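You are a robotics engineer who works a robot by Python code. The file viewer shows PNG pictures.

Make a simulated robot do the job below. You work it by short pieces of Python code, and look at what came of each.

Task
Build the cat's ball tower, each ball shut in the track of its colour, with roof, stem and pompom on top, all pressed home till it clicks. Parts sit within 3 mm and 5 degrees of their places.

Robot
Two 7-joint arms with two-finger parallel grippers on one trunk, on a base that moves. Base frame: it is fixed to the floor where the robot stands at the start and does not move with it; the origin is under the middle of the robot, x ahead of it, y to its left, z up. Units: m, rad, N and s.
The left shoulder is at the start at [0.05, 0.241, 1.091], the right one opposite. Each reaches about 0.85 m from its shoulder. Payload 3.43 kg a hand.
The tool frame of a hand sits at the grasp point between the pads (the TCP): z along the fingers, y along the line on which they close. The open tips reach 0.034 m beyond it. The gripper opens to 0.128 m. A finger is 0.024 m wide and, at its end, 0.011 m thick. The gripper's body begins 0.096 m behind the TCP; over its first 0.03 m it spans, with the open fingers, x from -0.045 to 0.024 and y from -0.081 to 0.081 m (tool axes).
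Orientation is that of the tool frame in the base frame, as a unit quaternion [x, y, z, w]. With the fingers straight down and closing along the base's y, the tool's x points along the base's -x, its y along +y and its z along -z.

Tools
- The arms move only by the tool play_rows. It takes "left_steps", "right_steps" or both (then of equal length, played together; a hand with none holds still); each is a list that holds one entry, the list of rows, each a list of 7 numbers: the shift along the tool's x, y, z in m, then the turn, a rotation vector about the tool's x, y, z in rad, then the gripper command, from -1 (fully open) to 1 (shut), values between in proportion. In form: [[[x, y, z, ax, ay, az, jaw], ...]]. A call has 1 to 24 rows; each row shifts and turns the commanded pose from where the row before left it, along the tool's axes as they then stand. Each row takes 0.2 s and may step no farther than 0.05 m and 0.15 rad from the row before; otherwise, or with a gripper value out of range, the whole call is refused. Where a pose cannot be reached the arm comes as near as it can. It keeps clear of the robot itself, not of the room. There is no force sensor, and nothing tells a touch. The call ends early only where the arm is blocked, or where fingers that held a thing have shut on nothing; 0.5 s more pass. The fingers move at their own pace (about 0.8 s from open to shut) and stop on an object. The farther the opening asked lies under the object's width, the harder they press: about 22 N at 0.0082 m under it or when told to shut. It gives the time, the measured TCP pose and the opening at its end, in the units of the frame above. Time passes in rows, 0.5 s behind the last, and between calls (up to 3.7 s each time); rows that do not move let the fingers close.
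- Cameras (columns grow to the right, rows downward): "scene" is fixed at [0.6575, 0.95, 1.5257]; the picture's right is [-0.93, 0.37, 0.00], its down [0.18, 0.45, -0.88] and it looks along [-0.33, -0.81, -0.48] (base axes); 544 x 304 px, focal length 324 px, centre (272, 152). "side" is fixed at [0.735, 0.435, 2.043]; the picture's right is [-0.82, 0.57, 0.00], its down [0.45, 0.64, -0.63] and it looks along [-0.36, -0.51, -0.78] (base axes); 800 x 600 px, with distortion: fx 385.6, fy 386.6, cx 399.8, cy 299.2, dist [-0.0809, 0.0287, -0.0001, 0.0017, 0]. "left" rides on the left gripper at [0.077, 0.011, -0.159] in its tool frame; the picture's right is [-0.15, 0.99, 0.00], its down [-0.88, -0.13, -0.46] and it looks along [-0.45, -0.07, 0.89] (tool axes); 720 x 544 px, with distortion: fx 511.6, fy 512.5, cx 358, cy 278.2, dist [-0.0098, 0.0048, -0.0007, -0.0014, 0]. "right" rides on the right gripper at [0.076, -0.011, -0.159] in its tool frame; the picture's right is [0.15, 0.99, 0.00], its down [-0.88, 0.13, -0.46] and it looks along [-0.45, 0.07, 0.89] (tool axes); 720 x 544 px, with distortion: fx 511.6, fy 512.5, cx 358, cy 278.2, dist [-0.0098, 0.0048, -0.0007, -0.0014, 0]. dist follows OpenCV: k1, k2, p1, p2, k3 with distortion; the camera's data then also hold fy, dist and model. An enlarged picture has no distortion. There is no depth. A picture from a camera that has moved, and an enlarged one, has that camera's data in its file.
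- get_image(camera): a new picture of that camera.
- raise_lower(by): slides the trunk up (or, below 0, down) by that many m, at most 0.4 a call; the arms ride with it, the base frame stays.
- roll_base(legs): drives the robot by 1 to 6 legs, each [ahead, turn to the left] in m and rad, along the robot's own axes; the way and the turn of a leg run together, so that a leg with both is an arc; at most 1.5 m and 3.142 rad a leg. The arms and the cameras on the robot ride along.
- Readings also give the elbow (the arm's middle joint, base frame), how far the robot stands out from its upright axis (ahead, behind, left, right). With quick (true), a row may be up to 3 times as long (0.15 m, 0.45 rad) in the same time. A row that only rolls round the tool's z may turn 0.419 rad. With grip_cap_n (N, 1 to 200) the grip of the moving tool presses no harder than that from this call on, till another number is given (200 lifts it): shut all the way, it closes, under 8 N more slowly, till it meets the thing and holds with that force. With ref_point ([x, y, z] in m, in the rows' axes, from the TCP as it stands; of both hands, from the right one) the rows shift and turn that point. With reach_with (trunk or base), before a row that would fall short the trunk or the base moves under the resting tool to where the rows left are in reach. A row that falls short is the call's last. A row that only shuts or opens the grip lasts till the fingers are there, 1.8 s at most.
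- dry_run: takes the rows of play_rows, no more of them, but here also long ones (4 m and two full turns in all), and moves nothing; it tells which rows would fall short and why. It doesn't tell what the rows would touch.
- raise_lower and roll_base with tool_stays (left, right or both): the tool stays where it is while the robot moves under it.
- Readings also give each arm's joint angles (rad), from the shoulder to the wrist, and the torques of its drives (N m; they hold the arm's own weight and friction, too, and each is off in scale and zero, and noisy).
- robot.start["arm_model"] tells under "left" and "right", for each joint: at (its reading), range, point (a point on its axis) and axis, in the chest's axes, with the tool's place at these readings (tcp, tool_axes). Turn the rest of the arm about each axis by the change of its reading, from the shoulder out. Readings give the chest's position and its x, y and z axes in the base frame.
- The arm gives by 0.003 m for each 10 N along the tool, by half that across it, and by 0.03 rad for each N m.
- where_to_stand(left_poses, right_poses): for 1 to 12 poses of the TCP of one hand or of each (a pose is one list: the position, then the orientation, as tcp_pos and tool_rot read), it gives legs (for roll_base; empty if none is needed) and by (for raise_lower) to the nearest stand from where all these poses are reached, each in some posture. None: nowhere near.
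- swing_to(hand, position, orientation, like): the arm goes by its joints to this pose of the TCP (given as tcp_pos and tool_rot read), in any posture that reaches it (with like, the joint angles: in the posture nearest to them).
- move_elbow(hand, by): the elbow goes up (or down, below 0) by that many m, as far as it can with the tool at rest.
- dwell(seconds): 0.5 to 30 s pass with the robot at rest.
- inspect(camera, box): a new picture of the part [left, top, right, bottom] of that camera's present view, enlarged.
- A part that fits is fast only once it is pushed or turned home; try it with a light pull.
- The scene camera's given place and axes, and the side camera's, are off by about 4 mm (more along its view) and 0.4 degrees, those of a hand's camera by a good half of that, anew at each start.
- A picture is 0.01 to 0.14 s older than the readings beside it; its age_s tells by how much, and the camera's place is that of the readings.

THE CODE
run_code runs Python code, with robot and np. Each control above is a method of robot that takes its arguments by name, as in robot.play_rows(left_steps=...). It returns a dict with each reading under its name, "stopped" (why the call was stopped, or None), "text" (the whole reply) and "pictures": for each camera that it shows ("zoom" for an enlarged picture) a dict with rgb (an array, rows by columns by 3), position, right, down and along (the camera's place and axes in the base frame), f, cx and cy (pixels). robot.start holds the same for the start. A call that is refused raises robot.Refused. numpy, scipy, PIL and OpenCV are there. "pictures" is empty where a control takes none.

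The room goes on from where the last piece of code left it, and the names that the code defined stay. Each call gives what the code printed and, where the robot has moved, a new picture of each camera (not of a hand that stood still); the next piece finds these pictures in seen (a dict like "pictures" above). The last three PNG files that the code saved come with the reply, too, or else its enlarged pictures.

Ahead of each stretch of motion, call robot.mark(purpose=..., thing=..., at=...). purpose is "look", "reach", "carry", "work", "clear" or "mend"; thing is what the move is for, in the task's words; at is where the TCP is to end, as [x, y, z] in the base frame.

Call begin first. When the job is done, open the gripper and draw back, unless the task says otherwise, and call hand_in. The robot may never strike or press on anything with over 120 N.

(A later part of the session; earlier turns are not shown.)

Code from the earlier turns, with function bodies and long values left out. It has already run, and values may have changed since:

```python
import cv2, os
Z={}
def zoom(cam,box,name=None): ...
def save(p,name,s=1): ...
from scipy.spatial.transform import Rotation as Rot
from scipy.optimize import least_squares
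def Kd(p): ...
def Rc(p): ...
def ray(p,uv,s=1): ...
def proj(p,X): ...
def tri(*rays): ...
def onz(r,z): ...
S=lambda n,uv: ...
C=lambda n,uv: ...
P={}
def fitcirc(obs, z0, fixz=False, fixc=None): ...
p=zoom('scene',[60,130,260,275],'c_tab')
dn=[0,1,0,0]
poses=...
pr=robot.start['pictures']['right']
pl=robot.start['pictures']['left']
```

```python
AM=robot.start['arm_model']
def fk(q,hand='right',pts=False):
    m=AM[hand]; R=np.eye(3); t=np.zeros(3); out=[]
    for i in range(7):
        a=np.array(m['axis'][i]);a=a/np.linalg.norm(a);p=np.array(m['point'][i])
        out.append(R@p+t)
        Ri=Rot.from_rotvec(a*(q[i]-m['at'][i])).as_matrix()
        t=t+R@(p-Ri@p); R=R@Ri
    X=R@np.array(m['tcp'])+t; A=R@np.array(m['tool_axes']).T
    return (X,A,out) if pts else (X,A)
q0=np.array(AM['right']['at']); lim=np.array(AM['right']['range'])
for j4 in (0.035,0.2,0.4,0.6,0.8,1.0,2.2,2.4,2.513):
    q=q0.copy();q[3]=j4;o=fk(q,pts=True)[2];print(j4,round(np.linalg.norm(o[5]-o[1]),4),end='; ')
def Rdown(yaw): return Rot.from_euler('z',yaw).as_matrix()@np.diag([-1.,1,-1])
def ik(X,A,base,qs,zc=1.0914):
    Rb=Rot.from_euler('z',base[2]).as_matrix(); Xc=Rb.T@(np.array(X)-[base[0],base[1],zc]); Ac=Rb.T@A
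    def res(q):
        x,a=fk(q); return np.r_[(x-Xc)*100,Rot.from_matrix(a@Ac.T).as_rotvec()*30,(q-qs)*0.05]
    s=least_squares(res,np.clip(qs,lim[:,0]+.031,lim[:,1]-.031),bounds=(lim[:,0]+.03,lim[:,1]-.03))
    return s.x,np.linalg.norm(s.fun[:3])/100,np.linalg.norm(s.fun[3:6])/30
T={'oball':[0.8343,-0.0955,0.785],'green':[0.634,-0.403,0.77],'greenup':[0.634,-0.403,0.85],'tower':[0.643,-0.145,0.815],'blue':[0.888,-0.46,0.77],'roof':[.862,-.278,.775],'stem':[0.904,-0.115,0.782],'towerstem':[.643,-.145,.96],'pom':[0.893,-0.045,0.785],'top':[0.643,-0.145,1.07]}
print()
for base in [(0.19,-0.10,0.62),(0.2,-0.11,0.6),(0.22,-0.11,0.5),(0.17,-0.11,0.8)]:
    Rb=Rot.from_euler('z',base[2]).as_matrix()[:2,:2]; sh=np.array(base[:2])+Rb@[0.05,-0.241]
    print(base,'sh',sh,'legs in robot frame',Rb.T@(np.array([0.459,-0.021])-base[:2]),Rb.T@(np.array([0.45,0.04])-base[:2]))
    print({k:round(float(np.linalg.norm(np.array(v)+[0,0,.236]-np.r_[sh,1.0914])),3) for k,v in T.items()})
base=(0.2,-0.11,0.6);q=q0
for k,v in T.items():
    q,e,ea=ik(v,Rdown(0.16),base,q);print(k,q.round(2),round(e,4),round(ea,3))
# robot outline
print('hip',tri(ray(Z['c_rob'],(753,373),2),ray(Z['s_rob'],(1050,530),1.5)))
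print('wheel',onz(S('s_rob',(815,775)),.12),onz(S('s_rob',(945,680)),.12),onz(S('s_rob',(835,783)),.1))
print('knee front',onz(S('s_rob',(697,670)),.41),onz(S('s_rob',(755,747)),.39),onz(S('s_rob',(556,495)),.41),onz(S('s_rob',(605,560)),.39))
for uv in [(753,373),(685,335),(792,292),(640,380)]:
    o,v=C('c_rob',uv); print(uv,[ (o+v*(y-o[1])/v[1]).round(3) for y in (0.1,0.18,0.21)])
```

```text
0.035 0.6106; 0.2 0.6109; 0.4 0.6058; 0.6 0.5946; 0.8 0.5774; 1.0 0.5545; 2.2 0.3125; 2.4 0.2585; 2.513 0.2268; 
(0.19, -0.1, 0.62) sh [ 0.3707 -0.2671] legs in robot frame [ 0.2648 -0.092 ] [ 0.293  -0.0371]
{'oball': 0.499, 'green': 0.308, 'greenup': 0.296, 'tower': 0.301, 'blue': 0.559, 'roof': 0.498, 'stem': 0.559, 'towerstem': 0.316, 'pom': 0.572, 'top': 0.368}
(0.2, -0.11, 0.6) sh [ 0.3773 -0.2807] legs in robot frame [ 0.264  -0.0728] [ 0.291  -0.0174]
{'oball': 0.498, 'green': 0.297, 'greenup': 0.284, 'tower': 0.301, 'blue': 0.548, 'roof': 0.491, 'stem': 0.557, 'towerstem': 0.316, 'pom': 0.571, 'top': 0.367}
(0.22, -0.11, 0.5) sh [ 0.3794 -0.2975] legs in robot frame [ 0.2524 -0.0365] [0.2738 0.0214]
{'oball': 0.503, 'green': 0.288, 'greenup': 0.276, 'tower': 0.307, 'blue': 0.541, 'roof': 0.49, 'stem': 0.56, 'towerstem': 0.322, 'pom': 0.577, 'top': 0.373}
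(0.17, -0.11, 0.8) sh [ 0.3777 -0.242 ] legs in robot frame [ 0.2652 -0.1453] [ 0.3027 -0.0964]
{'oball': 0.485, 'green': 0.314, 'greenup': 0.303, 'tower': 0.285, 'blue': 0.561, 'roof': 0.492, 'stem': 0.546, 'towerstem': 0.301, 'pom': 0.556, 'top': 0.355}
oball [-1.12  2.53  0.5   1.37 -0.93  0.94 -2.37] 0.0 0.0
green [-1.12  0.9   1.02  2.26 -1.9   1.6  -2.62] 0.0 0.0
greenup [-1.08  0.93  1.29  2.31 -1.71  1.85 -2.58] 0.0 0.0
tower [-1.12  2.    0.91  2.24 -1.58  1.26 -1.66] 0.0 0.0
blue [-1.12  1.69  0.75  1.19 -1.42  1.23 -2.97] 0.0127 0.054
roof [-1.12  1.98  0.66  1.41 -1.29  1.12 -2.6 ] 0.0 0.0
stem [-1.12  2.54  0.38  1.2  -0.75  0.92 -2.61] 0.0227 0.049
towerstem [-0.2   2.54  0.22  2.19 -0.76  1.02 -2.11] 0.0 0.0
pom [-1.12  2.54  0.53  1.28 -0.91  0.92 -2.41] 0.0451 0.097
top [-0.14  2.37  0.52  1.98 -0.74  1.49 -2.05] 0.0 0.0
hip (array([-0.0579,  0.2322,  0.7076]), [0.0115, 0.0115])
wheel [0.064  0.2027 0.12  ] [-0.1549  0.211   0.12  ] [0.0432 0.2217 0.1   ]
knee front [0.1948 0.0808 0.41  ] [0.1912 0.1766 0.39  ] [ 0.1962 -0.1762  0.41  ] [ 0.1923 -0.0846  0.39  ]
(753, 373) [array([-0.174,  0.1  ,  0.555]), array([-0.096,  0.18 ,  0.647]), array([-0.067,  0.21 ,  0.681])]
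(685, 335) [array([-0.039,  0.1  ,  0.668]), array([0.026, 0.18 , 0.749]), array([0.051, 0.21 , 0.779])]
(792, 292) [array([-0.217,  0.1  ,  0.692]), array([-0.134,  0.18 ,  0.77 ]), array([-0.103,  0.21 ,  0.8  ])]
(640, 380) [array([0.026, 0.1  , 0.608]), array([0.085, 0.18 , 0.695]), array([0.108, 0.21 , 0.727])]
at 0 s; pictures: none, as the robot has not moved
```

```python
ql=np.array(AM['left']['at']); print(fk(ql,pts=True))
rng=np.random.default_rng(0)
base=(0.2,-0.11,0.6)
sols=[]
for i in range(30):
    qs=lim[:,0]+rng.random(7)*(lim[:,1]-lim[:,0])
    q,e,ea=ik(T['oball'],Rdown(0.16),base,qs)
    if e<1e-3: sols.append(np.r_[q,fk(q,pts=True)[2][3]])
print(np.array(sorted(sols,key=lambda s:s[0])).round(2))
```

```text
(array([ 0.4884, -0.0639, -0.0005]), array([[-1.    ,  0.0018,  0.    ],
       [ 0.0018,  1.    ,  0.0003],
       [-0.    ,  0.0003, -1.    ]]), [array([ 0.05  , -0.1767,  0.    ]), array([ 0.05  , -0.2411,  0.    ]), array([ 0.1345, -0.2621,  0.033 ]), array([ 0.3339, -0.2921,  0.1153]), array([ 0.3941, -0.2268,  0.1568]), array([ 0.4884, -0.0639,  0.2355]), array([ 0.4884, -0.0639,  0.1805])])
[[-1.12  2.53  0.5   1.37 -0.93  0.94 -2.37  0.29 -0.41  0.1 ]
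 [-1.12  2.53  0.5   1.37  2.21 -0.94  0.77  0.29 -0.41  0.1 ]
 [ 0.79  0.55 -0.38  1.37  0.72 -1.98  0.67  0.25 -0.4  -0.18]
 [ 0.79  0.55 -0.38  1.37  0.72 -1.98  0.67  0.25 -0.4  -0.18]
 [ 0.79  0.55 -0.38  1.37  0.72 -1.98  0.67  0.25 -0.4  -0.18]
 [ 0.85  0.64 -0.55  1.37  0.88 -1.9   0.75  0.25 -0.42 -0.15]
 [ 0.88  0.68 -0.63  1.37 -2.2   1.86 -2.36  0.25 -0.43 -0.14]
 [ 0.91  0.71 -0.68  1.37  0.99 -1.83  0.8   0.25 -0.43 -0.14]
 [ 1.02  0.79 -0.9   1.37  1.14 -1.73  0.86  0.25 -0.45 -0.11]
 [ 1.18  0.85 -1.18  1.37 -1.84  1.61 -2.24  0.25 -0.46 -0.08]
 [ 1.35  0.88 -1.44  1.37 -1.7   1.49 -2.22  0.26 -0.47 -0.05]
 [ 1.63  0.86 -1.89  1.37 -1.48  1.31 -2.21  0.27 -0.46  0.01]
 [ 1.76 -0.37  2.12  1.37 -1.86 -1.15 -0.44  0.34 -0.14  0.05]
 [ 1.76 -0.37  2.12  1.37  1.28  1.15  2.7   0.34 -0.14  0.05]
 [ 1.79  0.81 -2.17  1.37  1.82 -1.18  0.9   0.27 -0.45  0.04]
 [ 1.98 -0.18  2.54  1.37 -2.31 -0.9  -0.28  0.34 -0.2   0.11]
 [ 1.98 -0.18  2.54  1.37 -2.31 -0.9  -0.28  0.34 -0.2   0.11]
 [ 1.98 -0.18  2.54  1.37  0.84  0.9   2.86  0.34 -0.2   0.11]
 [ 1.98 -0.18  2.54  1.37  0.84  0.9   2.86  0.34 -0.2   0.11]
 [ 1.98  0.67 -2.54  1.37  2.1  -1.    0.82  0.29 -0.43  0.08]]
at 0 s; pictures: none, as the robot has not moved
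```

```python
p=zoom('right',[470,90,720,280],'r_leg');save(p,'a.png',1.5)
for base,zc in [((0.185,-0.13,0.7),1.0914),((0.185,-0.13,0.7),1.16)]:
  q=np.array([1.63,0.86,-1.89,1.37,-1.48,1.31,-2.21]); print(base,zc)
  for k,v in T.items():
    q,e,ea=ik(v,Rdown(0.16),base,q,zc);print(k,q.round(2),round(e,4),round(ea,3),(Rot.from_euler('z',base[2]).apply(fk(q,pts=True)[2][3])+[base[0],base[1],zc]).round(2))
```

```text
(0.185, -0.13, 0.7) 1.0914
oball [ 1.63  0.96 -1.9   1.37 -1.48  1.31 -2.21] 0.0 0.0 [ 0.68 -0.34  1.1 ]
green [ 1.43  2.19 -1.83  2.27 -1.75  1.23 -2.51] 0.0 0.0 [ 0.42 -0.59  1.11]
greenup [ 1.45  2.27 -1.54  2.31 -1.55  1.48 -2.55] 0.0 0.0 [ 0.4  -0.59  1.11]
tower [ 1.42  1.31 -1.56  2.24 -1.68  1.49 -1.66] 0.0 0.0 [ 0.64 -0.44  1.08]
blue [ 2.26  1.59 -2.54  1.18 -1.51  1.29 -2.97] 0.0114 0.048 [ 0.59 -0.51  1.08]
roof [ 2.08  1.28 -2.5   1.41 -1.35  1.16 -2.58] 0.0 0.0 [ 0.64 -0.45  1.13]
stem [ 1.77  0.78 -2.31  0.99 -1.09  1.18 -2.55] 0.0 0.0 [ 0.69 -0.29  1.12]
towerstem [ 2.4   1.23 -2.11  2.19 -1.22  1.63 -1.71] 0.0 0.0 [ 0.63 -0.44  1.17]
pom [ 1.65  0.65 -2.07  0.86 -1.21  1.27 -2.46] 0.0 0.0 [ 0.69 -0.25  1.1 ]
top [ 2.41  1.14 -1.81  1.98 -1.03  1.91 -1.71] 0.0 0.0 [ 0.63 -0.43  1.2 ]
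(0.185, -0.13, 0.7) 1.16
oball [ 1.5   0.91 -1.92  1.29 -1.5   1.16 -2.23] 0.0 0.0 [ 0.68 -0.33  1.14]
green [ 1.27  2.04 -1.98  2.16 -1.87  0.93 -2.4 ] 0.0 0.0 [ 0.47 -0.58  1.19]
greenup [ 1.28  2.19 -1.71  2.28 -1.69  1.17 -2.51] 0.0 0.0 [ 0.43 -0.59  1.2 ]
tower [ 1.3   1.27 -1.67  2.18 -1.85  1.33 -1.65] 0.0 0.0 [ 0.65 -0.44  1.13]
blue [ 0.22  1.45 -0.58  1.11 -1.57  1.18 -2.97] 0.0136 0.059 [ 0.6  -0.5   1.12]
roof [ 0.53  1.2  -0.64  1.32 -1.86  1.42 -2.62] 0.0 0.0 [ 0.62 -0.45  1.06]
stem [ 0.99  0.72 -0.82  0.88 -2.11  1.54 -2.6 ] 0.0 0.0 [ 0.66 -0.29  1.04]
towerstem [ 0.96  1.21 -0.74  2.25 -1.58  1.89 -1.65] 0.0 0.0 [ 0.65 -0.43  1.1 ]
pom [ 1.15  0.59 -1.08  0.74 -1.98  1.47 -2.52] 0.0 0.0 [ 0.67 -0.24  1.06]
top [ 1.68  1.21 -1.16  2.13 -1.25  1.98 -1.61] 0.0 0.0 [ 0.66 -0.42  1.18]
at 0 s; pictures: a.png
```

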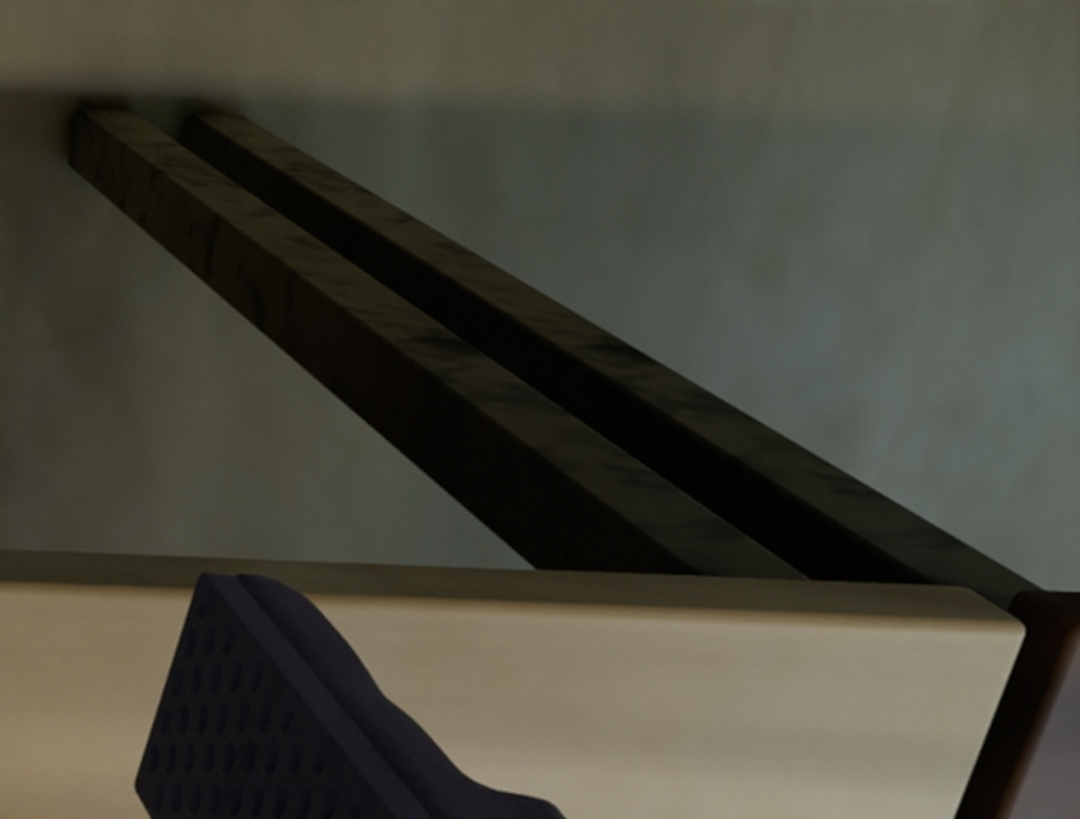

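```python
L=np.array([onz(ray(Z['r_leg'],uv,1.5),0)[:2] for uv in [(80,110),(131,111),(69,162),(195,113),(242,115)]]);print(L)
def path(legs,b=(-0.004,0,-0.001)):
    b=np.array(b,float);out=[b.copy()]
    for a,t in legs:
        for i in range(50):
            h=b[2]+t/100; b+= [a/50*np.cos(h),a/50*np.sin(h),t/50]; out.append(b.copy())
    return np.array(out)
def clr(b):
    Rb=Rot.from_euler('z',b[2]).as_matrix()[:2,:2]; l=(L-b[:2])@Rb
    d=np.c_[np.maximum(l[:,0]-.2,0),np.maximum(np.abs(l[:,1])-.19,0)]
    return np.linalg.norm(d,axis=1).min()
for legs in ([[0,-0.6],[0.23,0],[0,1.3]],[[0,-0.75],[0.18,0],[0.055,1.45]],[[0,-0.8],[0.17,0],[0.08,1.5]],[[0.04,-0.8],[0.15,0],[0.05,1.5]],[[0,-1.0],[0.13,0],[0.135,1.7]]):
    pa=path(legs); b=pa[-1]; print(legs,b,'min clr',round(min(map(clr,pa)),3),'end',round(clr(b),3),'sh',b[:2]+Rot.from_euler('z',b[2]).as_matrix()[:2,:2]@[.05,-.241])
```

```text
[[ 0.4502 -0.0384]
 [ 0.4468 -0.012 ]
 [ 0.4767 -0.0372]
 [ 0.4429  0.0213]
 [ 0.4403  0.0459]]
[[0, -0.6], [0.23, 0], [0, 1.3]] [ 0.1857 -0.1301  0.699 ] min clr 0.004 end 0.061 sh [ 0.379  -0.2824]
[[0, -0.75], [0.18, 0], [0.055, 1.45]] [ 0.1779 -0.1241  0.699 ] min clr 0.051 end 0.064 sh [ 0.3712 -0.2764]
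[[0, -0.8], [0.17, 0], [0.08, 1.5]] [ 0.1869 -0.1258  0.699 ] min clr 0.058 end 0.058 sh [ 0.3803 -0.2781]
[[0.04, -0.8], [0.15, 0], [0.05, 1.5]] [ 0.1816 -0.1252  0.699 ] min clr 0.043 end 0.061 sh [ 0.375  -0.2775]
[[0, -1.0], [0.13, 0], [0.135, 1.7]] [ 0.1841 -0.1274  0.699 ] min clr 0.061 end 0.061 sh [ 0.3774 -0.2797]
at 0 s; pictures: none, as the robot has not moved
```

```python
sp=robot.start['pictures']
fan=tri(ray(sp['side'],(466,164)),ray(sp['scene'],(343,65)))[0];print('fan',fan)
legs=[[0,-0.8],[0.17,0],[0.08,1.5]]
el=np.array([np.r_[b[:2]+Rot.from_euler('z',b[2]).as_matrix()[:2,:2]@[.117,-.4866],1.27] for b in path(legs)])
d=np.linalg.norm(el-fan,axis=1).min();print('elbow-fan',d)
if d>0.3:
    robot.mark(purpose="reach",thing="orange ball",at=[0.699,-0.143,1.024])
    st=robot.roll_base(legs=legs);print(st['text'])
```

```text
fan [-0.4578 -0.7102  1.0431]
elbow-fan 0.40343205589130826
t: 11.2
left_tcp_pos: [0.5517, 0.2022, 1.0912]
left_tool_rot: [-0.299, 0.954, 0.0, 0.0]
left_grip_width: 0.128
left_joint angles: [1.943, 0.229, -1.363, 1.187, -1.323, 1.967, -2.093]
left_joint torques: [15.54, 0.92, 4.91, -1.32, -0.04, 0.04, -0.01]
left_elbow: [0.295, 0.3016, 1.2058]
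right_tcp_pos: [0.6907, -0.1957, 1.0239]
right_tool_rot: [-0.298, 0.955, 0.0, 0.0]
right_grip_width: 0.128
right_joint angles: [-0.241, 2.197, 0.461, 1.93, -0.949, 1.497, -2.583]
right_joint torques: [6.27, 7.56, 2.82, -5.09, -0.03, -0.04, -0.06]
right_elbow: [0.5561, -0.4645, 1.2681]
trunk travel left (down, up): [-0.263, 0.138]
robot x, y, heading: [0.1881, -0.1285, 0.603]
stands out: [0.535, 0.28, 0.361, 0.562]
chest position: [0.1878, -0.1278, 1.0923]
chest axes: [[0.822, 0.5695, 0.0], [-0.5695, 0.822, 0.0], [0.0, 0.0, 1.0]]
stopped in leg 3: the robot was blocked (the scanner: something stands in the base's way); the commanded pose is now the measured one
at 11 s; pictures: scene, right, left, side
```

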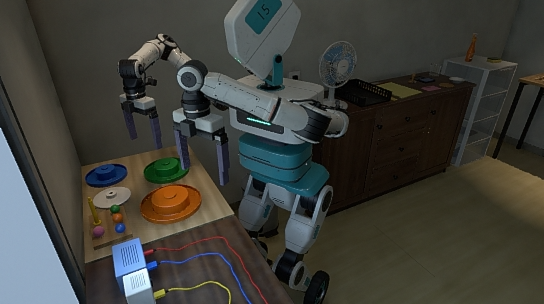

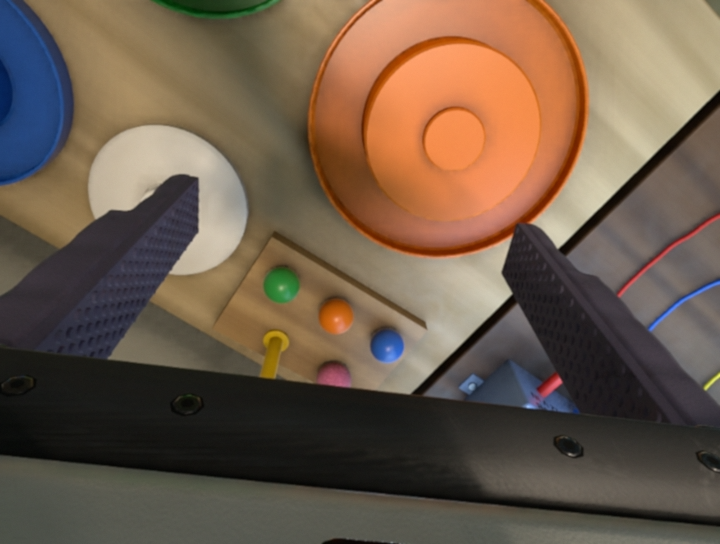

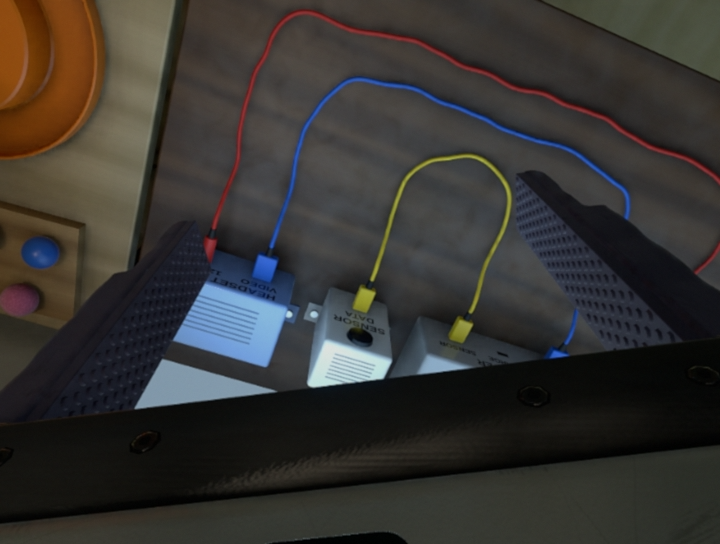

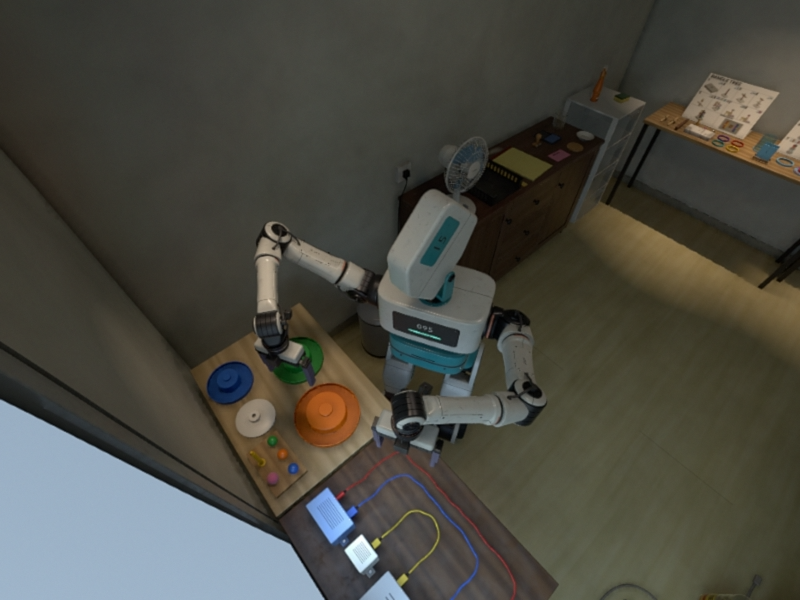

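```python
H={}  # hand pictures with the pose
def pose(s): return np.array(s['right_tcp_pos'],float), Rot.from_quat(s['right_tool_rot']).as_matrix()
def keep(name,p,s=None):
    p=dict(p); p['tcp'],p['A']=pose(s or st); Z[name]=p; return p
keep('h0',robot.start['pictures']['right'],robot.start); keep('h1',seen['right'])
print(st['right_tcp_pos'],st['right_tool_rot'],st['right_joint angles'])
p=keep('h1_tray',zoom('right',[210,220,440,400]));save(p,'a.png',1.5)
p=keep('h1_or',zoom('right',[290,0,610,265]));save(p,'b.png',1.5)
for n in ('h0','h1'):
    p=Z[n]; print(p['A'].T@(p['position']-p['tcp']), Rc(p)@p['A'])
for n,uv in [('opeg',(454,139)),('gball',(281,285)),('oball',(336,316)),('bball',(387,345))]: print(n,onz(ray(Z['h1'],uv),P[n][2]),P[n])
p=zoom('scene',[100,85,190,145],'c_fing');save(p,'c.png',2)
```

```text
[0.6907, -0.1957, 1.0239] [-0.298, 0.955, 0.0, 0.0] [-0.241, 2.197, 0.461, 1.93, -0.949, 1.497, -2.583]
[ 0.0767 -0.0113 -0.1596] [[ 0.1476  0.9891  0.0017]
 [-0.8803  0.1321 -0.4557]
 [-0.4509  0.0658  0.8901]]
[ 0.0762 -0.0111 -0.1599] [[ 0.1474  0.9891  0.0005]
 [-0.8803  0.1314 -0.4559]
 [-0.451   0.0667  0.89  ]]
opeg [ 0.6454 -0.1358  0.7813] [ 0.6437 -0.1436  0.7813]
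gball [ 0.8484 -0.1472  0.7581] [ 0.8441 -0.1561  0.7581]
oball [ 0.8377 -0.0871  0.7592] [ 0.8343 -0.0955  0.7592]
bball [ 0.828  -0.0272  0.7591] [ 0.8248 -0.0355  0.7591]
at 11 s; pictures: a.png, b.png, c.png
```

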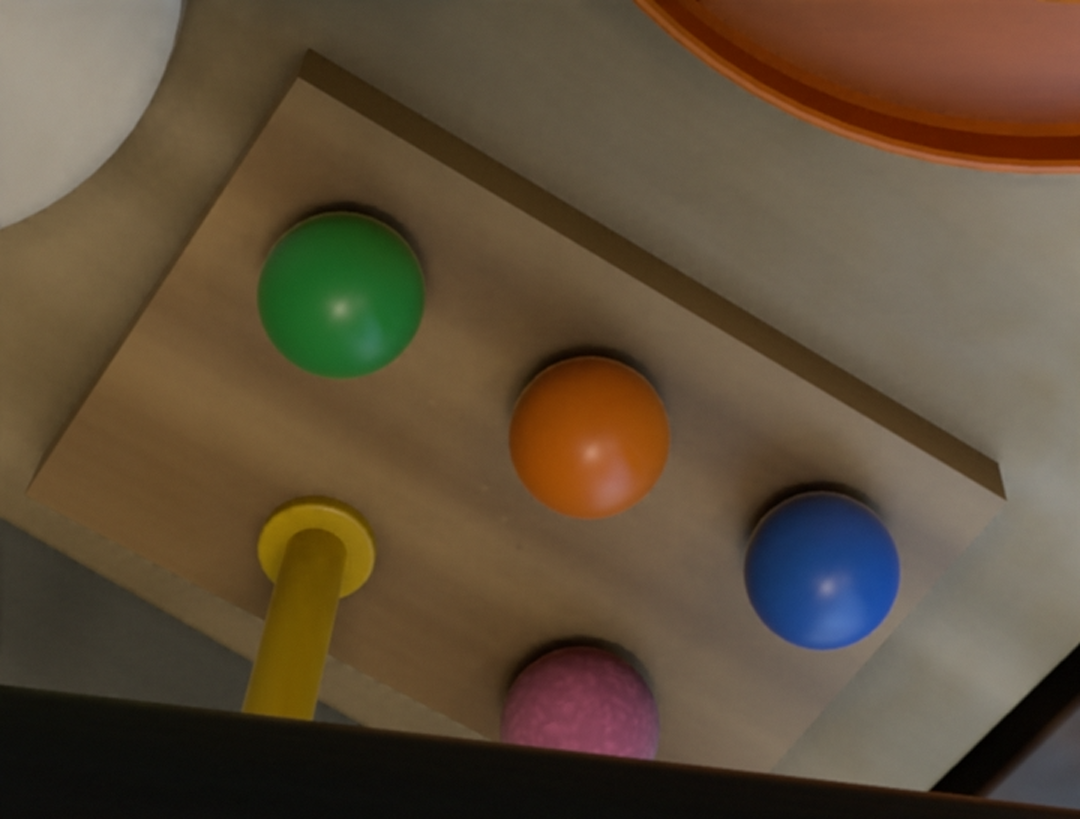

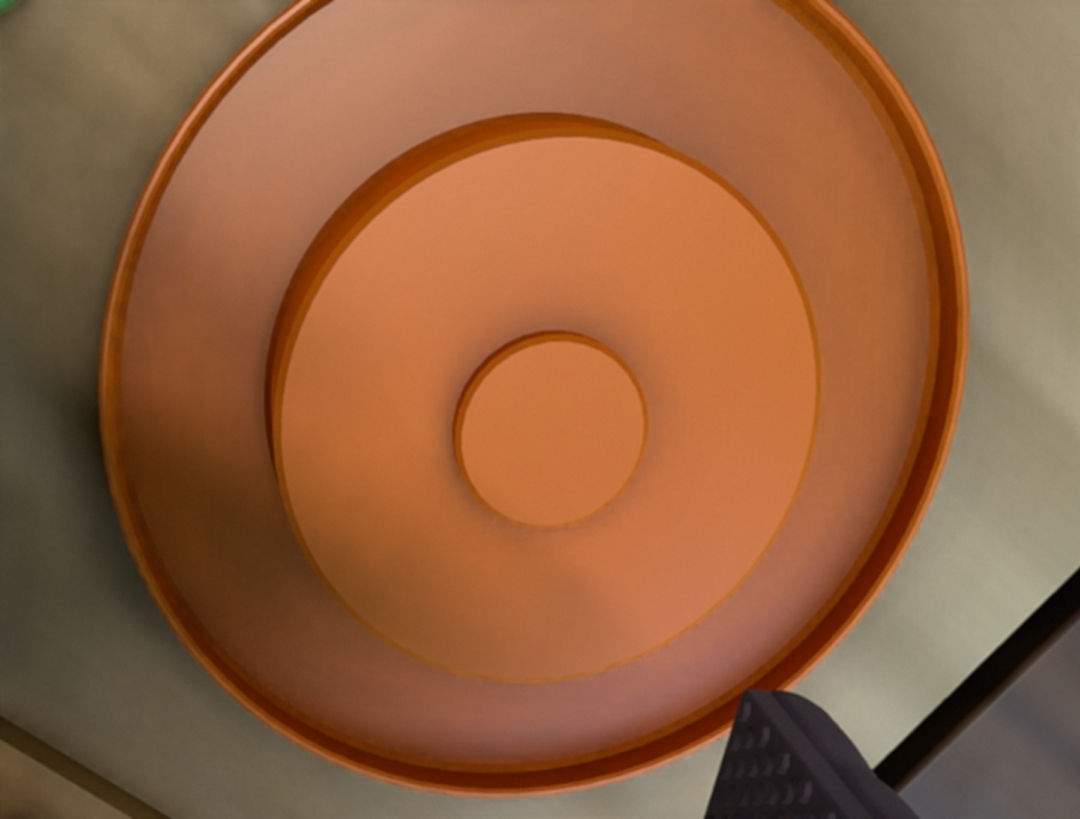

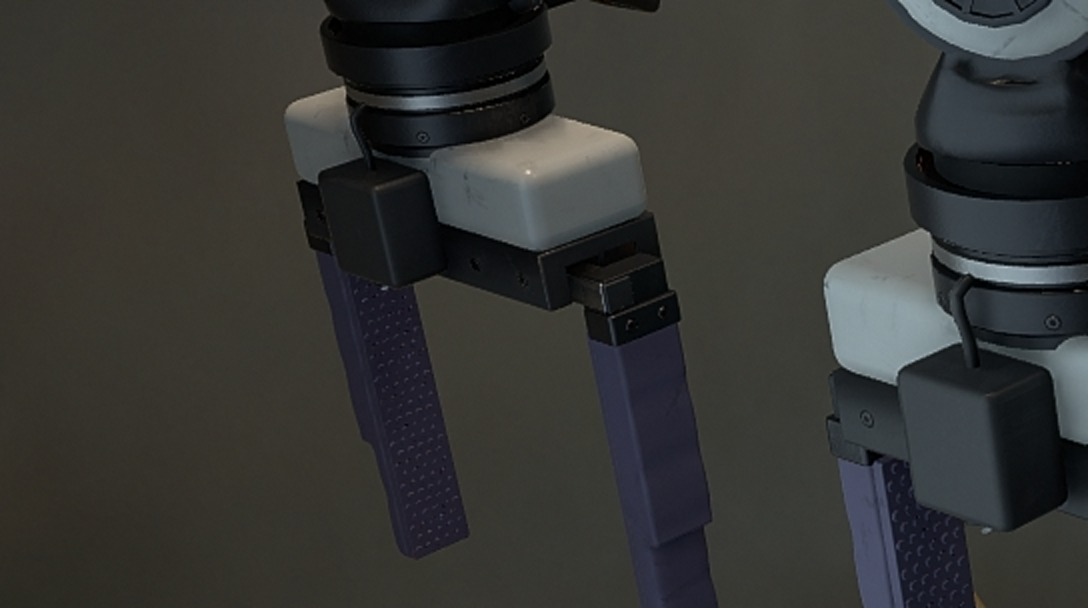

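```python
from scipy.ndimage import map_coordinates, gaussian_filter, gaussian_filter1d
def curve(p,X,r,kind,th):
    X=np.array(X,float)
    if kind=='c': return X+r*np.c_[np.cos(th),np.sin(th),0*th]
    v=X-p['position'];d=np.linalg.norm(v);v=v/d
    a=np.cross(Rc(p)[1],v);a/=np.linalg.norm(a);b=np.cross(v,a)
    return X-v*r*r/d+r*np.sqrt(1-r*r/d/d)*(np.outer(np.cos(th),a)+np.outer(np.sin(th),b))
def feat(p,mode):
    im=p['rgb'].astype(float)
    if mode=='chroma': im=255*im/(im.sum(2,keepdims=True)+15)
    return gaussian_filter(im,(0.8,0.8,0))
def efit(p,X,r,kind='c',arcs=((0,360),),w=(8,4,3),mode='rgb',sign=0,fixr=False,draw=None):
    im=feat(p,mode); th=np.radians(np.concatenate([np.arange(a,b,2.) for a,b in arcs])); q=np.array([X[0],X[1],r]); z=X[2]
    for ww in w:
        uv=proj(p,curve(p,[q[0],q[1],z],q[2],kind,th)); t=proj(p,curve(p,[q[0],q[1],z],q[2],kind,th+.01))-uv
        n=np.c_[t[:,1],-t[:,0]];n/=np.linalg.norm(n,axis=1)[:,None]
        n*=np.sign(((proj(p,curve(p,[q[0],q[1],z],q[2]*1.01,kind,th))-uv)*n).sum(1))[:,None]
        ok=(uv[:,0]>ww)&(uv[:,1]>ww)&(uv[:,0]<im.shape[1]-ww-1)&(uv[:,1]<im.shape[0]-ww-1)
        s=np.arange(-ww,ww+.01,.25); pts=uv[ok,None]+n[ok,None]*s[None,:,None]
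        pr=np.stack([map_coordinates(im[...,c],[pts[...,1],pts[...,0]],order=1) for c in range(3)],-1)
        g=gaussian_filter1d(pr,2,axis=1,order=1,mode='nearest'); g=np.linalg.norm(g,axis=2) if sign==0 else sign*g.sum(2)
        e=uv[ok]+n[ok]*s[g.argmax(1)][:,None]; nn=n[ok]; tt=th[ok]
        f=lambda u:((proj(p,curve(p,[u[0],u[1],z],r if fixr else u[2],kind,tt))-e)*nn).sum(1)
        so=least_squares(f,q,loss='cauchy',f_scale=0.5,x_scale=1e-3); q=so.x
        if fixr:q[2]=r
    if draw is not None:
        for a in proj(p,curve(p,[q[0],q[1],z],q[2],kind,tt[::2])): cv2.circle(draw,tuple(int(round(b)) for b in a),1,(255,255,255),-1)
    return np.array([q[0],q[1],z]),float(q[2]),round(float(np.median(abs(so.fun))),2)
OB=[] # (pic name, point name, uv, size ratio or None)
def obs(pn,name,X,r,kind='c',size=True,**k):
    p=Z[pn]; X,r,e=efit(p,X,r,kind,**k)
    OB[:]=[o for o in OB if o[:2]!=(pn,name)]
    OB.append((pn,name,proj(p,X)[0],r/np.linalg.norm(X-p['position']) if size else None)); print(pn,name,X,round(r,4),e); return X,r
def pt(pn,name,uv,s=1):
    OB[:]=[o for o in OB if o[:2]!=(pn,name)]; OB.append((pn,name,(np.array(uv,float)+.5)/s-.5,None))
for pn in ('s_tray','c_tray'):
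    for n in ('gball','oball','bball','pom'): obs(pn,n,P[n],.019 if n=='pom' else .0172,'s',mode='chroma')
for n,uv in [('gball',(341,295)),('oball',(589,437)),('bball',(821,570))]: obs('h1_tray',n,onz(ray(Z['h1_tray'],uv,1.5),.759),.0172,'s',mode='chroma')
d=Z['h1_or']['rgb'].copy()
obs('h1_or','opeg',[.6454,-.1358,.781],.023,sign=-1,draw=d)
obs('h1_or','orim',[.6454,-.1358,.746],.116,mode='chroma',draw=d)
Z['l1']=dict(seen['left']);Z['l1']['tcp']=np.array(st['left_tcp_pos']);Z['l1']['A']=Rot.from_quat(st['left_tool_rot']).as_matrix()
p=keep('s_fing',zoom('side',[240,310,373,410]));save(p,'a.png',1.5)
p=keep('c_fing2',zoom('scene',[115,120,235,190]));save(p,'b.png',2)
p=keep('h1_fing',zoom('right',[140,140,590,320]));save(p,'c.png',2)
```

```text
s_tray gball [ 0.8439 -0.1565  0.7581] 0.0164 0.01
s_tray oball [ 0.8342 -0.096   0.7592] 0.0166 0.21
s_tray bball [ 0.8244 -0.0355  0.7591] 0.0168 0.24
s_tray pom [ 0.8927 -0.045   0.759 ] 0.0183 0.24
c_tray gball [ 0.8446 -0.1571  0.7581] 0.0163 0.02
c_tray oball [ 0.8349 -0.096   0.7592] 0.0167 0.3
c_tray bball [ 0.8251 -0.0359  0.7591] 0.0168 0.25
c_tray pom [ 0.8932 -0.0449  0.759 ] 0.0182 0.24
h1_tray gball [ 0.8478 -0.1471  0.759 ] 0.0168 0.04
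h1_tray oball [ 0.8382 -0.0869  0.759 ] 0.0169 0.24
h1_tray bball [ 0.8284 -0.0273  0.759 ] 0.0172 0.52
h1_or opeg [ 0.6459 -0.1347  0.781 ] 0.0228 0.01
h1_or orim [ 0.6452 -0.1362  0.746 ] 0.1162 0.72
at 11 s; pictures: a.png, b.png, c.png
```

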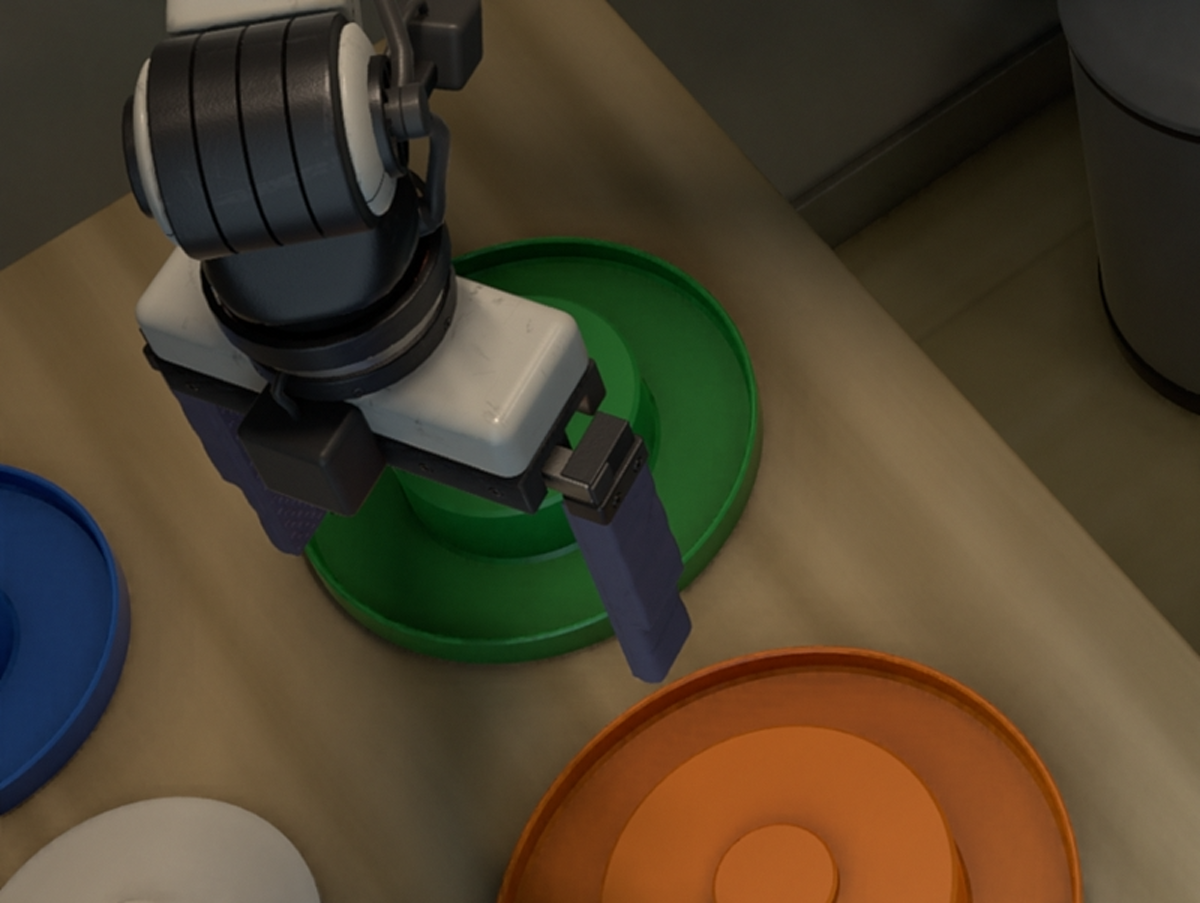

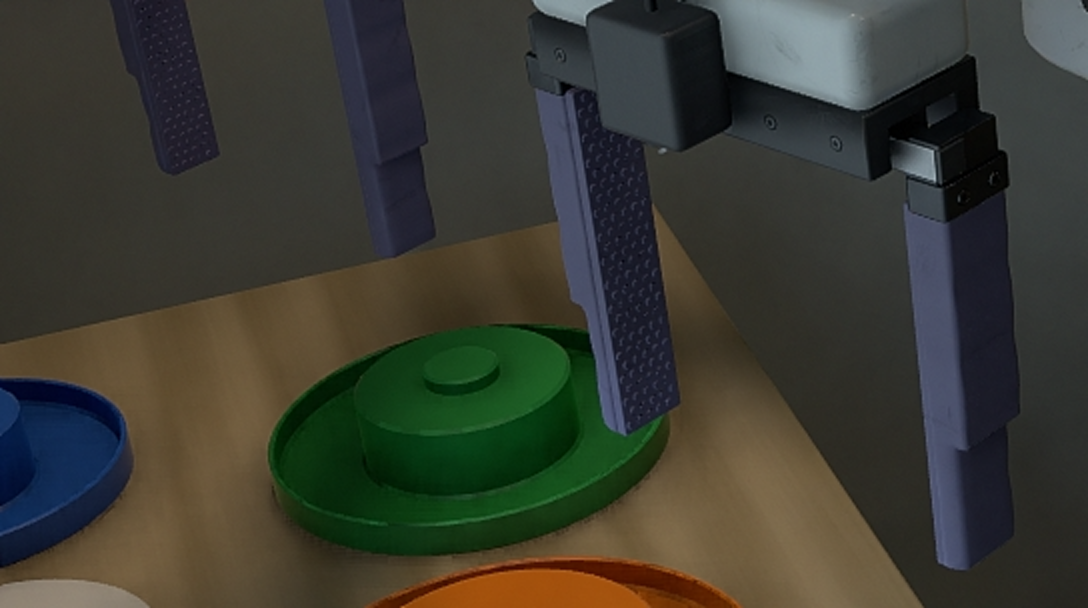

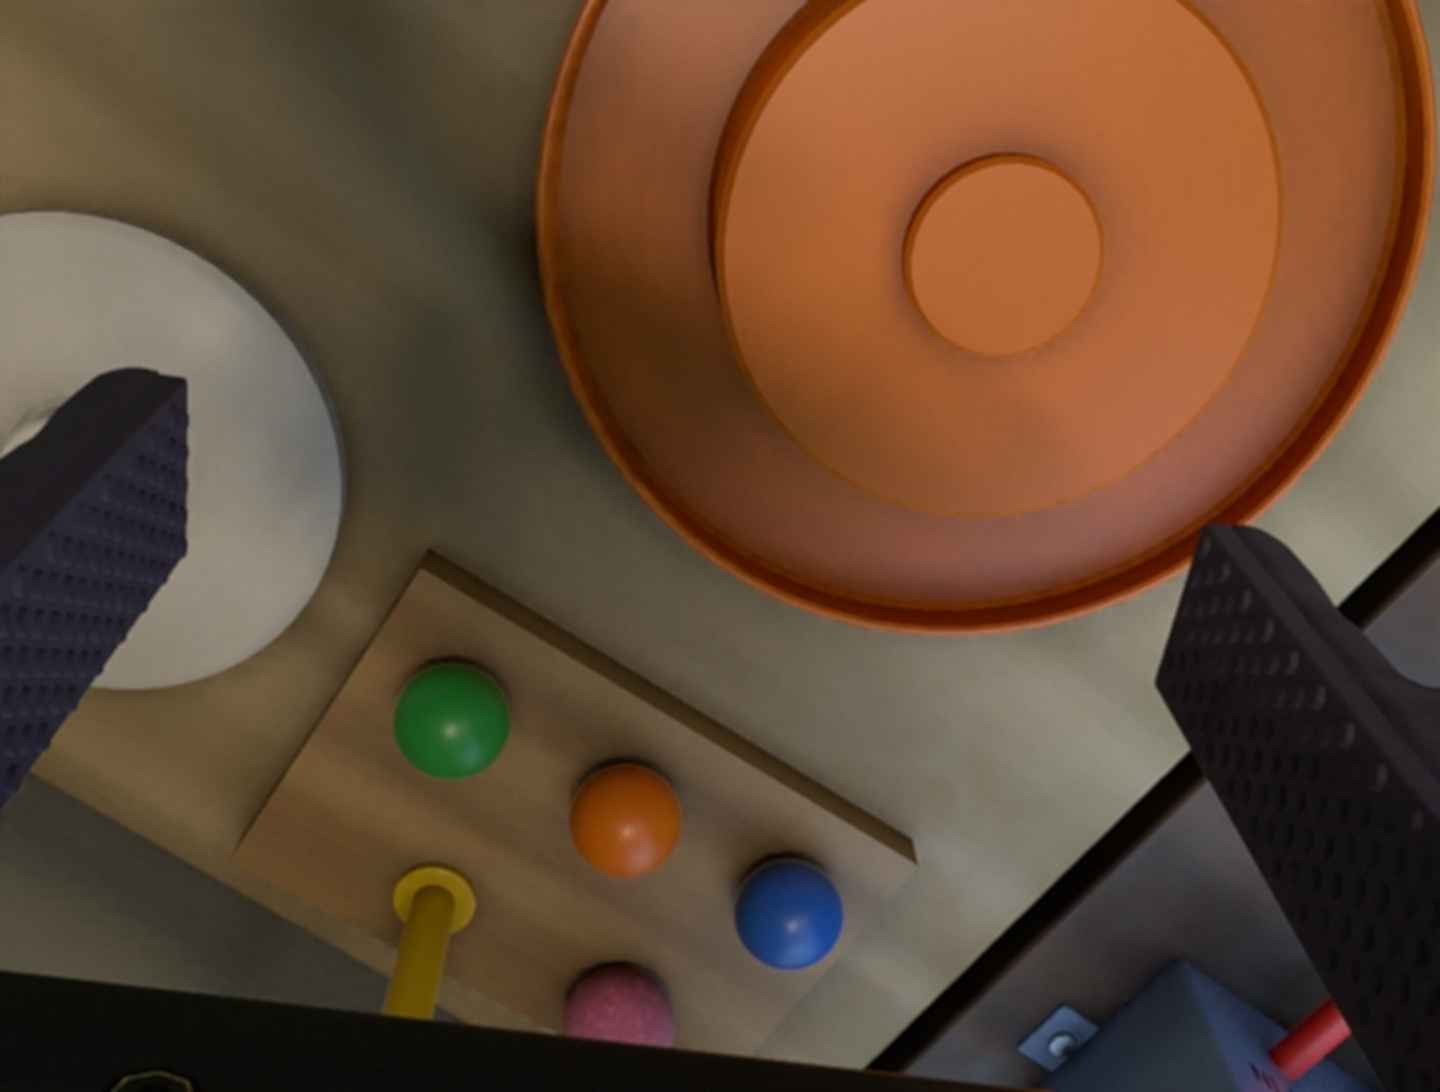

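```python
Z['l0']=dict(robot.start['pictures']['left']);Z['l0']['tcp']=np.array(robot.start['left_tcp_pos']);Z['l0']['A']=Rot.from_quat(robot.start['left_tool_rot']).as_matrix()
pt('s_or','opeg',(583,392),1.5);pt('c_og','opeg',(522,337),2)
pt('s_bg','gpeg',(868,233),1.5);pt('c_og','gpeg',(486,74),2)
pt('s_bg','bpeg',(251,441),1.5);pt('c_blue','bpeg',(387,123),2)
pt('s_tray','roofhole',(402,209),1.5);pt('c_tray','roofhole',(456,97),2)
pt('s_tray','stemtop',(378,507),1.5);pt('c_tray','stemtop',(240,145),2)
pt('s_tray','flange',(458,586),1.5);pt('c_tray','flange',(324,385),2);pt('h1_tray','flange',(316,552),1.5)
pt('s_tray','traycorner',(824,644),1.5);pt('c_tray','traycorner',(663,497),2);pt('h1_tray','traycorner',(1005,499),1.5)
pt('s_tray','traycornerbot',(830,653),1.5);pt('c_tray','traycornerbot',(671,529),2);pt('h1_tray','traycornerbot',(998,462),1.5)
pt('s_tray','traycorner3',(332,524),1.5);pt('c_tray','traycorner3',(234,325),2);pt('h1_tray','traycorner3',(25,492),1.5)
pt('s_rob','tabFL',(480,617),1.5);pt('c_tab','tabFL',(856,350),2);pt('l0','tabFL',(289,52));pt('r_leg','tabFL',(1027,630),1.5)
pt('s_rob','tabFR',(86,181),1.5);pt('c_tab','tabFR',(658,56),2);pt('h0','tabFR',(8,207))
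Z['r_leg']['tcp'],Z['r_leg']['A']=pose(robot.start)
P['tabFL']=np.array([.43,0,.73]);P['tabFR']=np.array([.5,-.66,.73]);P['orim']=np.array([.645,-.14,.746])
obs('l1','bball',onz(ray(Z['l1'],(41,252)),.759),.017,'s',mode='chroma',w=(4,3,2));obs('l1','pom',onz(ray(Z['l1'],(19,299)),.759),.0185,'s',mode='chroma',w=(4,3,2))
OB[:]=[o for o in OB if o[1]!='orim']
FO=[] # finger corners: pic, hand pose, sx, y, uv
def fo(pn,ps,sx,y,uv,s): FO.append((pn,ps,sx,y,(np.array(uv,float)+.5)/s-.5))
pr_=pose(st);pl_=(Z['l1']['tcp'],Z['l1']['A'])
for sx,y,uv in [(1,-.064,(186,378)),(-1,-.064,(187,553)),(1,.064,(1205,524)),(-1,.064,(1156,684))]: fo('h1_fing',pr_,sx,y,uv,2)
fo('c_fing2',pr_,-1,-.064,(173,175),2);fo('c_fing2',pr_,1,-.064,(219,156),2);fo('c_fing2',pl_,-1,-.064,(627,435),2);fo('c_fing2',pl_,1,-.064,(680,406),2)
fo('s_fing',pr_,-1,-.064,(300,556),1.5);fo('s_fing',pr_,-1,.064,(634,676),1.5)
CAL={k:np.zeros(6) for k in 'schl'}
def camof(pn): return {'s':'s','c':'c','h':'h','r':'h','l':'l'}[pn[0]]
def cor(pn,cal=None,extra=None):
    p=dict(Z[pn]); c=(cal or CAL)[camof(pn)]; R=Rc(p)
    if extra is not None: c=c+extra
    p['position']=p['position']+c[:3]@R
    p['right'],p['down'],p['along']=Rot.from_rotvec(c[3:]).as_matrix()@R
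    return p
def BA(verbose=True):
    names=sorted({o[1] for o in OB}); sz=sorted({o[1] for o in OB if o[3] is not None})
    key=lambda pn: tuple(np.round(Z[pn]['position'],3)) if camof(pn) in 'hl' else None
    views=sorted({key(o[0]) for o in OB if key(o[0])})
    x0=np.r_[np.concatenate([CAL[k] for k in 'schl']),.0115,np.concatenate([P[n] for n in names]),np.full(len(sz),.02),np.zeros(6*len(views))]
    def unp(x):
        cal={k:x[6*i:6*i+6] for i,k in enumerate('schl')}; i=25+3*len(names)
        return cal,x[24],dict(zip(names,x[25:i].reshape(-1,3))),dict(zip(sz,x[i:i+len(sz)])),dict(zip(views,x[i+len(sz):].reshape(-1,6)))
    pns={o[0] for o in OB}|{o[0] for o in FO}
    def res(x,show=False):
        cal,a,Q,rr,vw=unp(x); cs={pn:cor(pn,cal,vw.get(key(pn))) for pn in pns}; out=[]
        for pn,n,uv,s in OB:
            p=cs[pn]; d=np.linalg.norm(Q[n]-p['position']); e=(proj(p,Q[n])[0]-uv)/p['f']*d
            sg=.0005 if camof(pn) in 'sc' else .0003
            if n.startswith('tab'): sg=.0012
            out+=list(e/sg)
            if s is not None: out.append((s*d-rr[n])/.0003)
            if show and np.abs(e).max()>.0007: print('  ',pn,n,e*1000)
        for pn,(t,A),sx,y,uv in FO:
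            p=cs[pn];X=t+A@[sx*a,y,.034];e=(proj(p,X)[0]-uv)/p['f']*np.linalg.norm(X-p['position'])
            out+=list(e/(.0003 if camof(pn)=='h' else .001))
            if show and np.abs(e).max()>.0007: print('   f',pn,sx,y,e*1000)
        for k in 'schl': out+=list(cal[k]/(np.array([.004,.004,.007,.007,.007,.007])*(1 if k in 'sc' else .55)))
        for v in vw.values(): out+=list(v/np.array([.0004]*3+[.0012]*3))
        out+=[(Q['gball'][2]-Q['bball'][2])/.0003,(Q['oball'][2]-Q['bball'][2])/.0003,(Q['opeg'][2]-Q['gpeg'][2])/.0005,(Q['opeg'][2]-Q['bpeg'][2])/.0005,(Q['tabFL'][2]-Q['tabFR'][2])/.001]
        return np.array(out)
    s=least_squares(res,x0,x_scale=1e-3,loss='soft_l1',f_scale=2,max_nfev=15)
    cal,a,Q,rr,vw=unp(s.x); CAL.update(cal);P.update(Q)
    sd=np.sqrt(np.diag(np.linalg.pinv(s.jac.T@s.jac)))
    if verbose:
        res(s.x,True); print(cal,a)
        for i,n in enumerate(names): print(n,Q[n],'+-',sd[25+3*i:28+3*i],round(rr.get(n,0),4))
BA()
```

```text
l1 bball [ 0.8296 -0.0342  0.759 ] 0.0169 0.01
l1 pom [ 0.8981 -0.0437  0.759 ] 0.0183 0.24
   s_tray gball [0.3834 0.9123]
   s_or opeg [0.5607 1.9276]
   c_og opeg [0.0934 1.2311]
   s_tray traycorner [-0.4666 -0.7166]
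   c_tab tabFL [-0.4376  1.4714]
   l0 tabFL [-3.8455  1.4048]
   r_leg tabFL [ 0.9218 -2.3576]
   c_tab tabFR [ 0.8733 -0.3626]
   h0 tabFR [-1.18    0.5111]
   f c_fing2 -1 -0.064 [ 1.0105 -3.6565]
   f c_fing2 1 -0.064 [ 0.9001 -4.0365]
   f c_fing2 -1 -0.064 [ 0.0233 -3.7178]
   f c_fing2 1 -0.064 [-0.0057 -4.5241]
   f s_fing -1 -0.064 [2.1967 1.293 ]
   f s_fing -1 0.064 [0.2846 0.8132]
{'s': array([ 0.0005,  0.001 , -0.0009,  0.0009, -0.0006, -0.0015]), 'c': array([ 0.0009, -0.0011, -0.0023,  0.001 , -0.0001, -0.001 ]), 'h': array([ 0.0015,  0.0031, -0.0005, -0.0096,  0.0045,  0.0003]), 'l': array([-0.001 , -0.0009,  0.0016, -0.0008,  0.    , -0.0006])} 0.011465709563272784
bball [ 0.825  -0.033   0.7616] +- [0.0009 0.0009 0.0016] 0.0173
bpeg [ 0.8884 -0.4566  0.7816] +- [0.001  0.0019 0.0019] 0
flange [ 0.9038 -0.1124  0.7492] +- [0.001  0.001  0.0018] 0
gball [ 0.8442 -0.1518  0.7618] +- [0.0008 0.001  0.0017] 0.0164
gpeg [ 0.6344 -0.3998  0.7825] +- [0.0008 0.0016 0.0016] 0
oball [ 0.8346 -0.0923  0.7618] +- [0.0009 0.0009 0.0016] 0.0167
opeg [ 0.6444 -0.1385  0.7831] +- [0.0007 0.0008 0.0016] 0.0227
pom [ 0.8933 -0.0428  0.7606] +- [0.001  0.0011 0.0018] 0.0182
roofhole [ 0.8622 -0.2757  0.7561] +- [0.0009 0.0016 0.0021] 0
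stemtop [ 0.9042 -0.1124  0.8571] +- [0.0009 0.0012 0.0018] 0
tabFL [0.4309 0.0028 0.7296] +- [0.0012 0.0014 0.0021] 0
tabFR [ 0.5023 -0.6584  0.729 ] +- [0.0014 0.0026 0.0022] 0
traycorner [ 0.7909 -0.0081  0.7448] +- [0.0009 0.001  0.0018] 0
traycorner3 [ 0.9385 -0.1682  0.7448] +- [0.0011 0.0011 0.0019] 0
traycornerbot [ 0.7908 -0.0083  0.7297] +- [0.0009 0.001  0.0018] 0
at 11 s; pictures: none, as the robot has not moved
```

```python
for pn,(t,A),sx,y,uv in FO:
    o,v=ray(Z[pn],uv); o=A.T@(o-t);v=A.T@v
    print(pn,sx,y,'on y',o+v*(y-o[1])/v[1],'on z',o+v*(.034-o[2])/v[2])
t,A=pr_
X,e=tri(ray(Z['c_fing2'],(173,175),2),ray(Z['s_fing'],(300,556),1.5));print(A.T@(X-t),e)
for a,b in [((630,326),(617,503)),((661,312),(638,462)),((523,279),(494,490)),((474,264),(426,468))]:
    X,e=tri(ray(Z['c_fing'],a,2),ray(Z['s_fing'],b,1.5));print('screw',A.T@(X-t),e)
import time;t0=time.time();BA(False);BA(False);BA();print(time.time()-t0)
```

```text
h1_fing 1 -0.064 on y [ 0.0125 -0.064   0.0333] on z [ 0.0123 -0.0642  0.034 ]
h1_fing -1 -0.064 on y [-0.0108 -0.064   0.0343] on z [-0.0107 -0.0639  0.034 ]
h1_fing 1 0.064 on y [0.0117 0.064  0.0359] on z [0.0123 0.0633 0.034 ]
h1_fing -1 0.064 on y [-0.0113  0.064   0.0357] on z [-0.0106  0.0633  0.034 ]
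c_fing2 -1 -0.064 on y [-0.0134 -0.064   0.0374] on z [-0.0173 -0.0575  0.034 ]
c_fing2 1 -0.064 on y [ 0.0095 -0.064   0.0378] on z [ 0.005  -0.0568  0.034 ]
c_fing2 -1 -0.064 on y [-0.0126 -0.064   0.038 ] on z [-0.0167 -0.0588  0.034 ]
c_fing2 1 -0.064 on y [ 0.0102 -0.064   0.0388] on z [ 0.0049 -0.0577  0.034 ]
s_fing -1 -0.064 on y [-0.0125 -0.064   0.026 ] on z [-0.0096 -0.0683  0.034 ]
s_fing -1 0.064 on y [-0.0112  0.064   0.0285] on z [-0.0092  0.0618  0.034 ]
[-0.0072 -0.073   0.0423] [0.0007, 0.0007]
screw [-0.003   0.0761 -0.0831] [0.0007, 0.0007]
screw [ 0.0115  0.0749 -0.083 ] [0.0014, 0.0014]
screw [-0.0183  0.0453 -0.098 ] [0.0005, 0.0005]
screw [-0.0194  0.022  -0.0986] [0.0008, 0.0008]
   c_tab tabFL [-0.2525  1.5442]
   l0 tabFL [-0.6517  0.777 ]
   c_tab tabFR [ 0.9818 -0.0523]
   h0 tabFR [-0.1803  1.022 ]
   f c_fing2 1 -0.064 [ 0.1752 -0.7515]
   f c_fing2 1 -0.064 [ 0.3873 -1.4367]
   f s_fing -1 -0.064 [0.7006 0.1557]
{'s': array([-0.0022,  0.0014,  0.0067,  0.0032, -0.0021, -0.0025]), 'c': array([ 0.0003, -0.005 ,  0.0041,  0.0036,  0.0011, -0.0059]), 'h': array([-0.0008,  0.0004, -0.0012,  0.0027, -0.005 ,  0.0003]), 'l': array([-0.0014,  0.0009,  0.0026,  0.0017,  0.0015,  0.0005])} 0.011539353256193248
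bball [ 0.8239 -0.0299  0.7701] +- [0.0007 0.0008 0.0011] 0.0166
bpeg [ 0.8855 -0.447   0.7909] +- [0.0009 0.0015 0.0011] 0
flange [ 0.9016 -0.1084  0.7584] +- [0.0008 0.0009 0.0012] 0
gball [ 0.8426 -0.1478  0.7703] +- [0.0007 0.0008 0.0011] 0.0162
gpeg [ 0.6348 -0.3908  0.7908] +- [0.0007 0.0012 0.0011] 0
oball [ 0.8333 -0.0889  0.7702] +- [0.0007 0.0008 0.0011] 0.0165
opeg [ 0.6451 -0.1357  0.7908] +- [0.0005 0.0006 0.001 ] 0.0224
pom [ 0.8913 -0.0394  0.7698] +- [0.0008 0.0009 0.0013] 0.018
roofhole [ 0.8599 -0.2677  0.7669] +- [0.0008 0.0013 0.0015] 0
stemtop [ 0.9015 -0.1074  0.8664] +- [0.0008 0.0011 0.0013] 0
tabFL [0.4337 0.0053 0.7355] +- [0.001  0.0012 0.0016] 0
tabFR [ 0.5036 -0.6492  0.7352] +- [0.0012 0.0022 0.0018] 0
traycorner [ 0.7902 -0.005   0.7537] +- [0.0007 0.0008 0.0012] 0
traycorner3 [ 0.9356 -0.1633  0.7541] +- [0.0009 0.0009 0.0013] 0
traycornerbot [ 0.7901 -0.0051  0.7389] +- [0.0008 0.0009 0.0012] 0
13.46247386932373
at 11 s; pictures: none, as the robot has not moved
```

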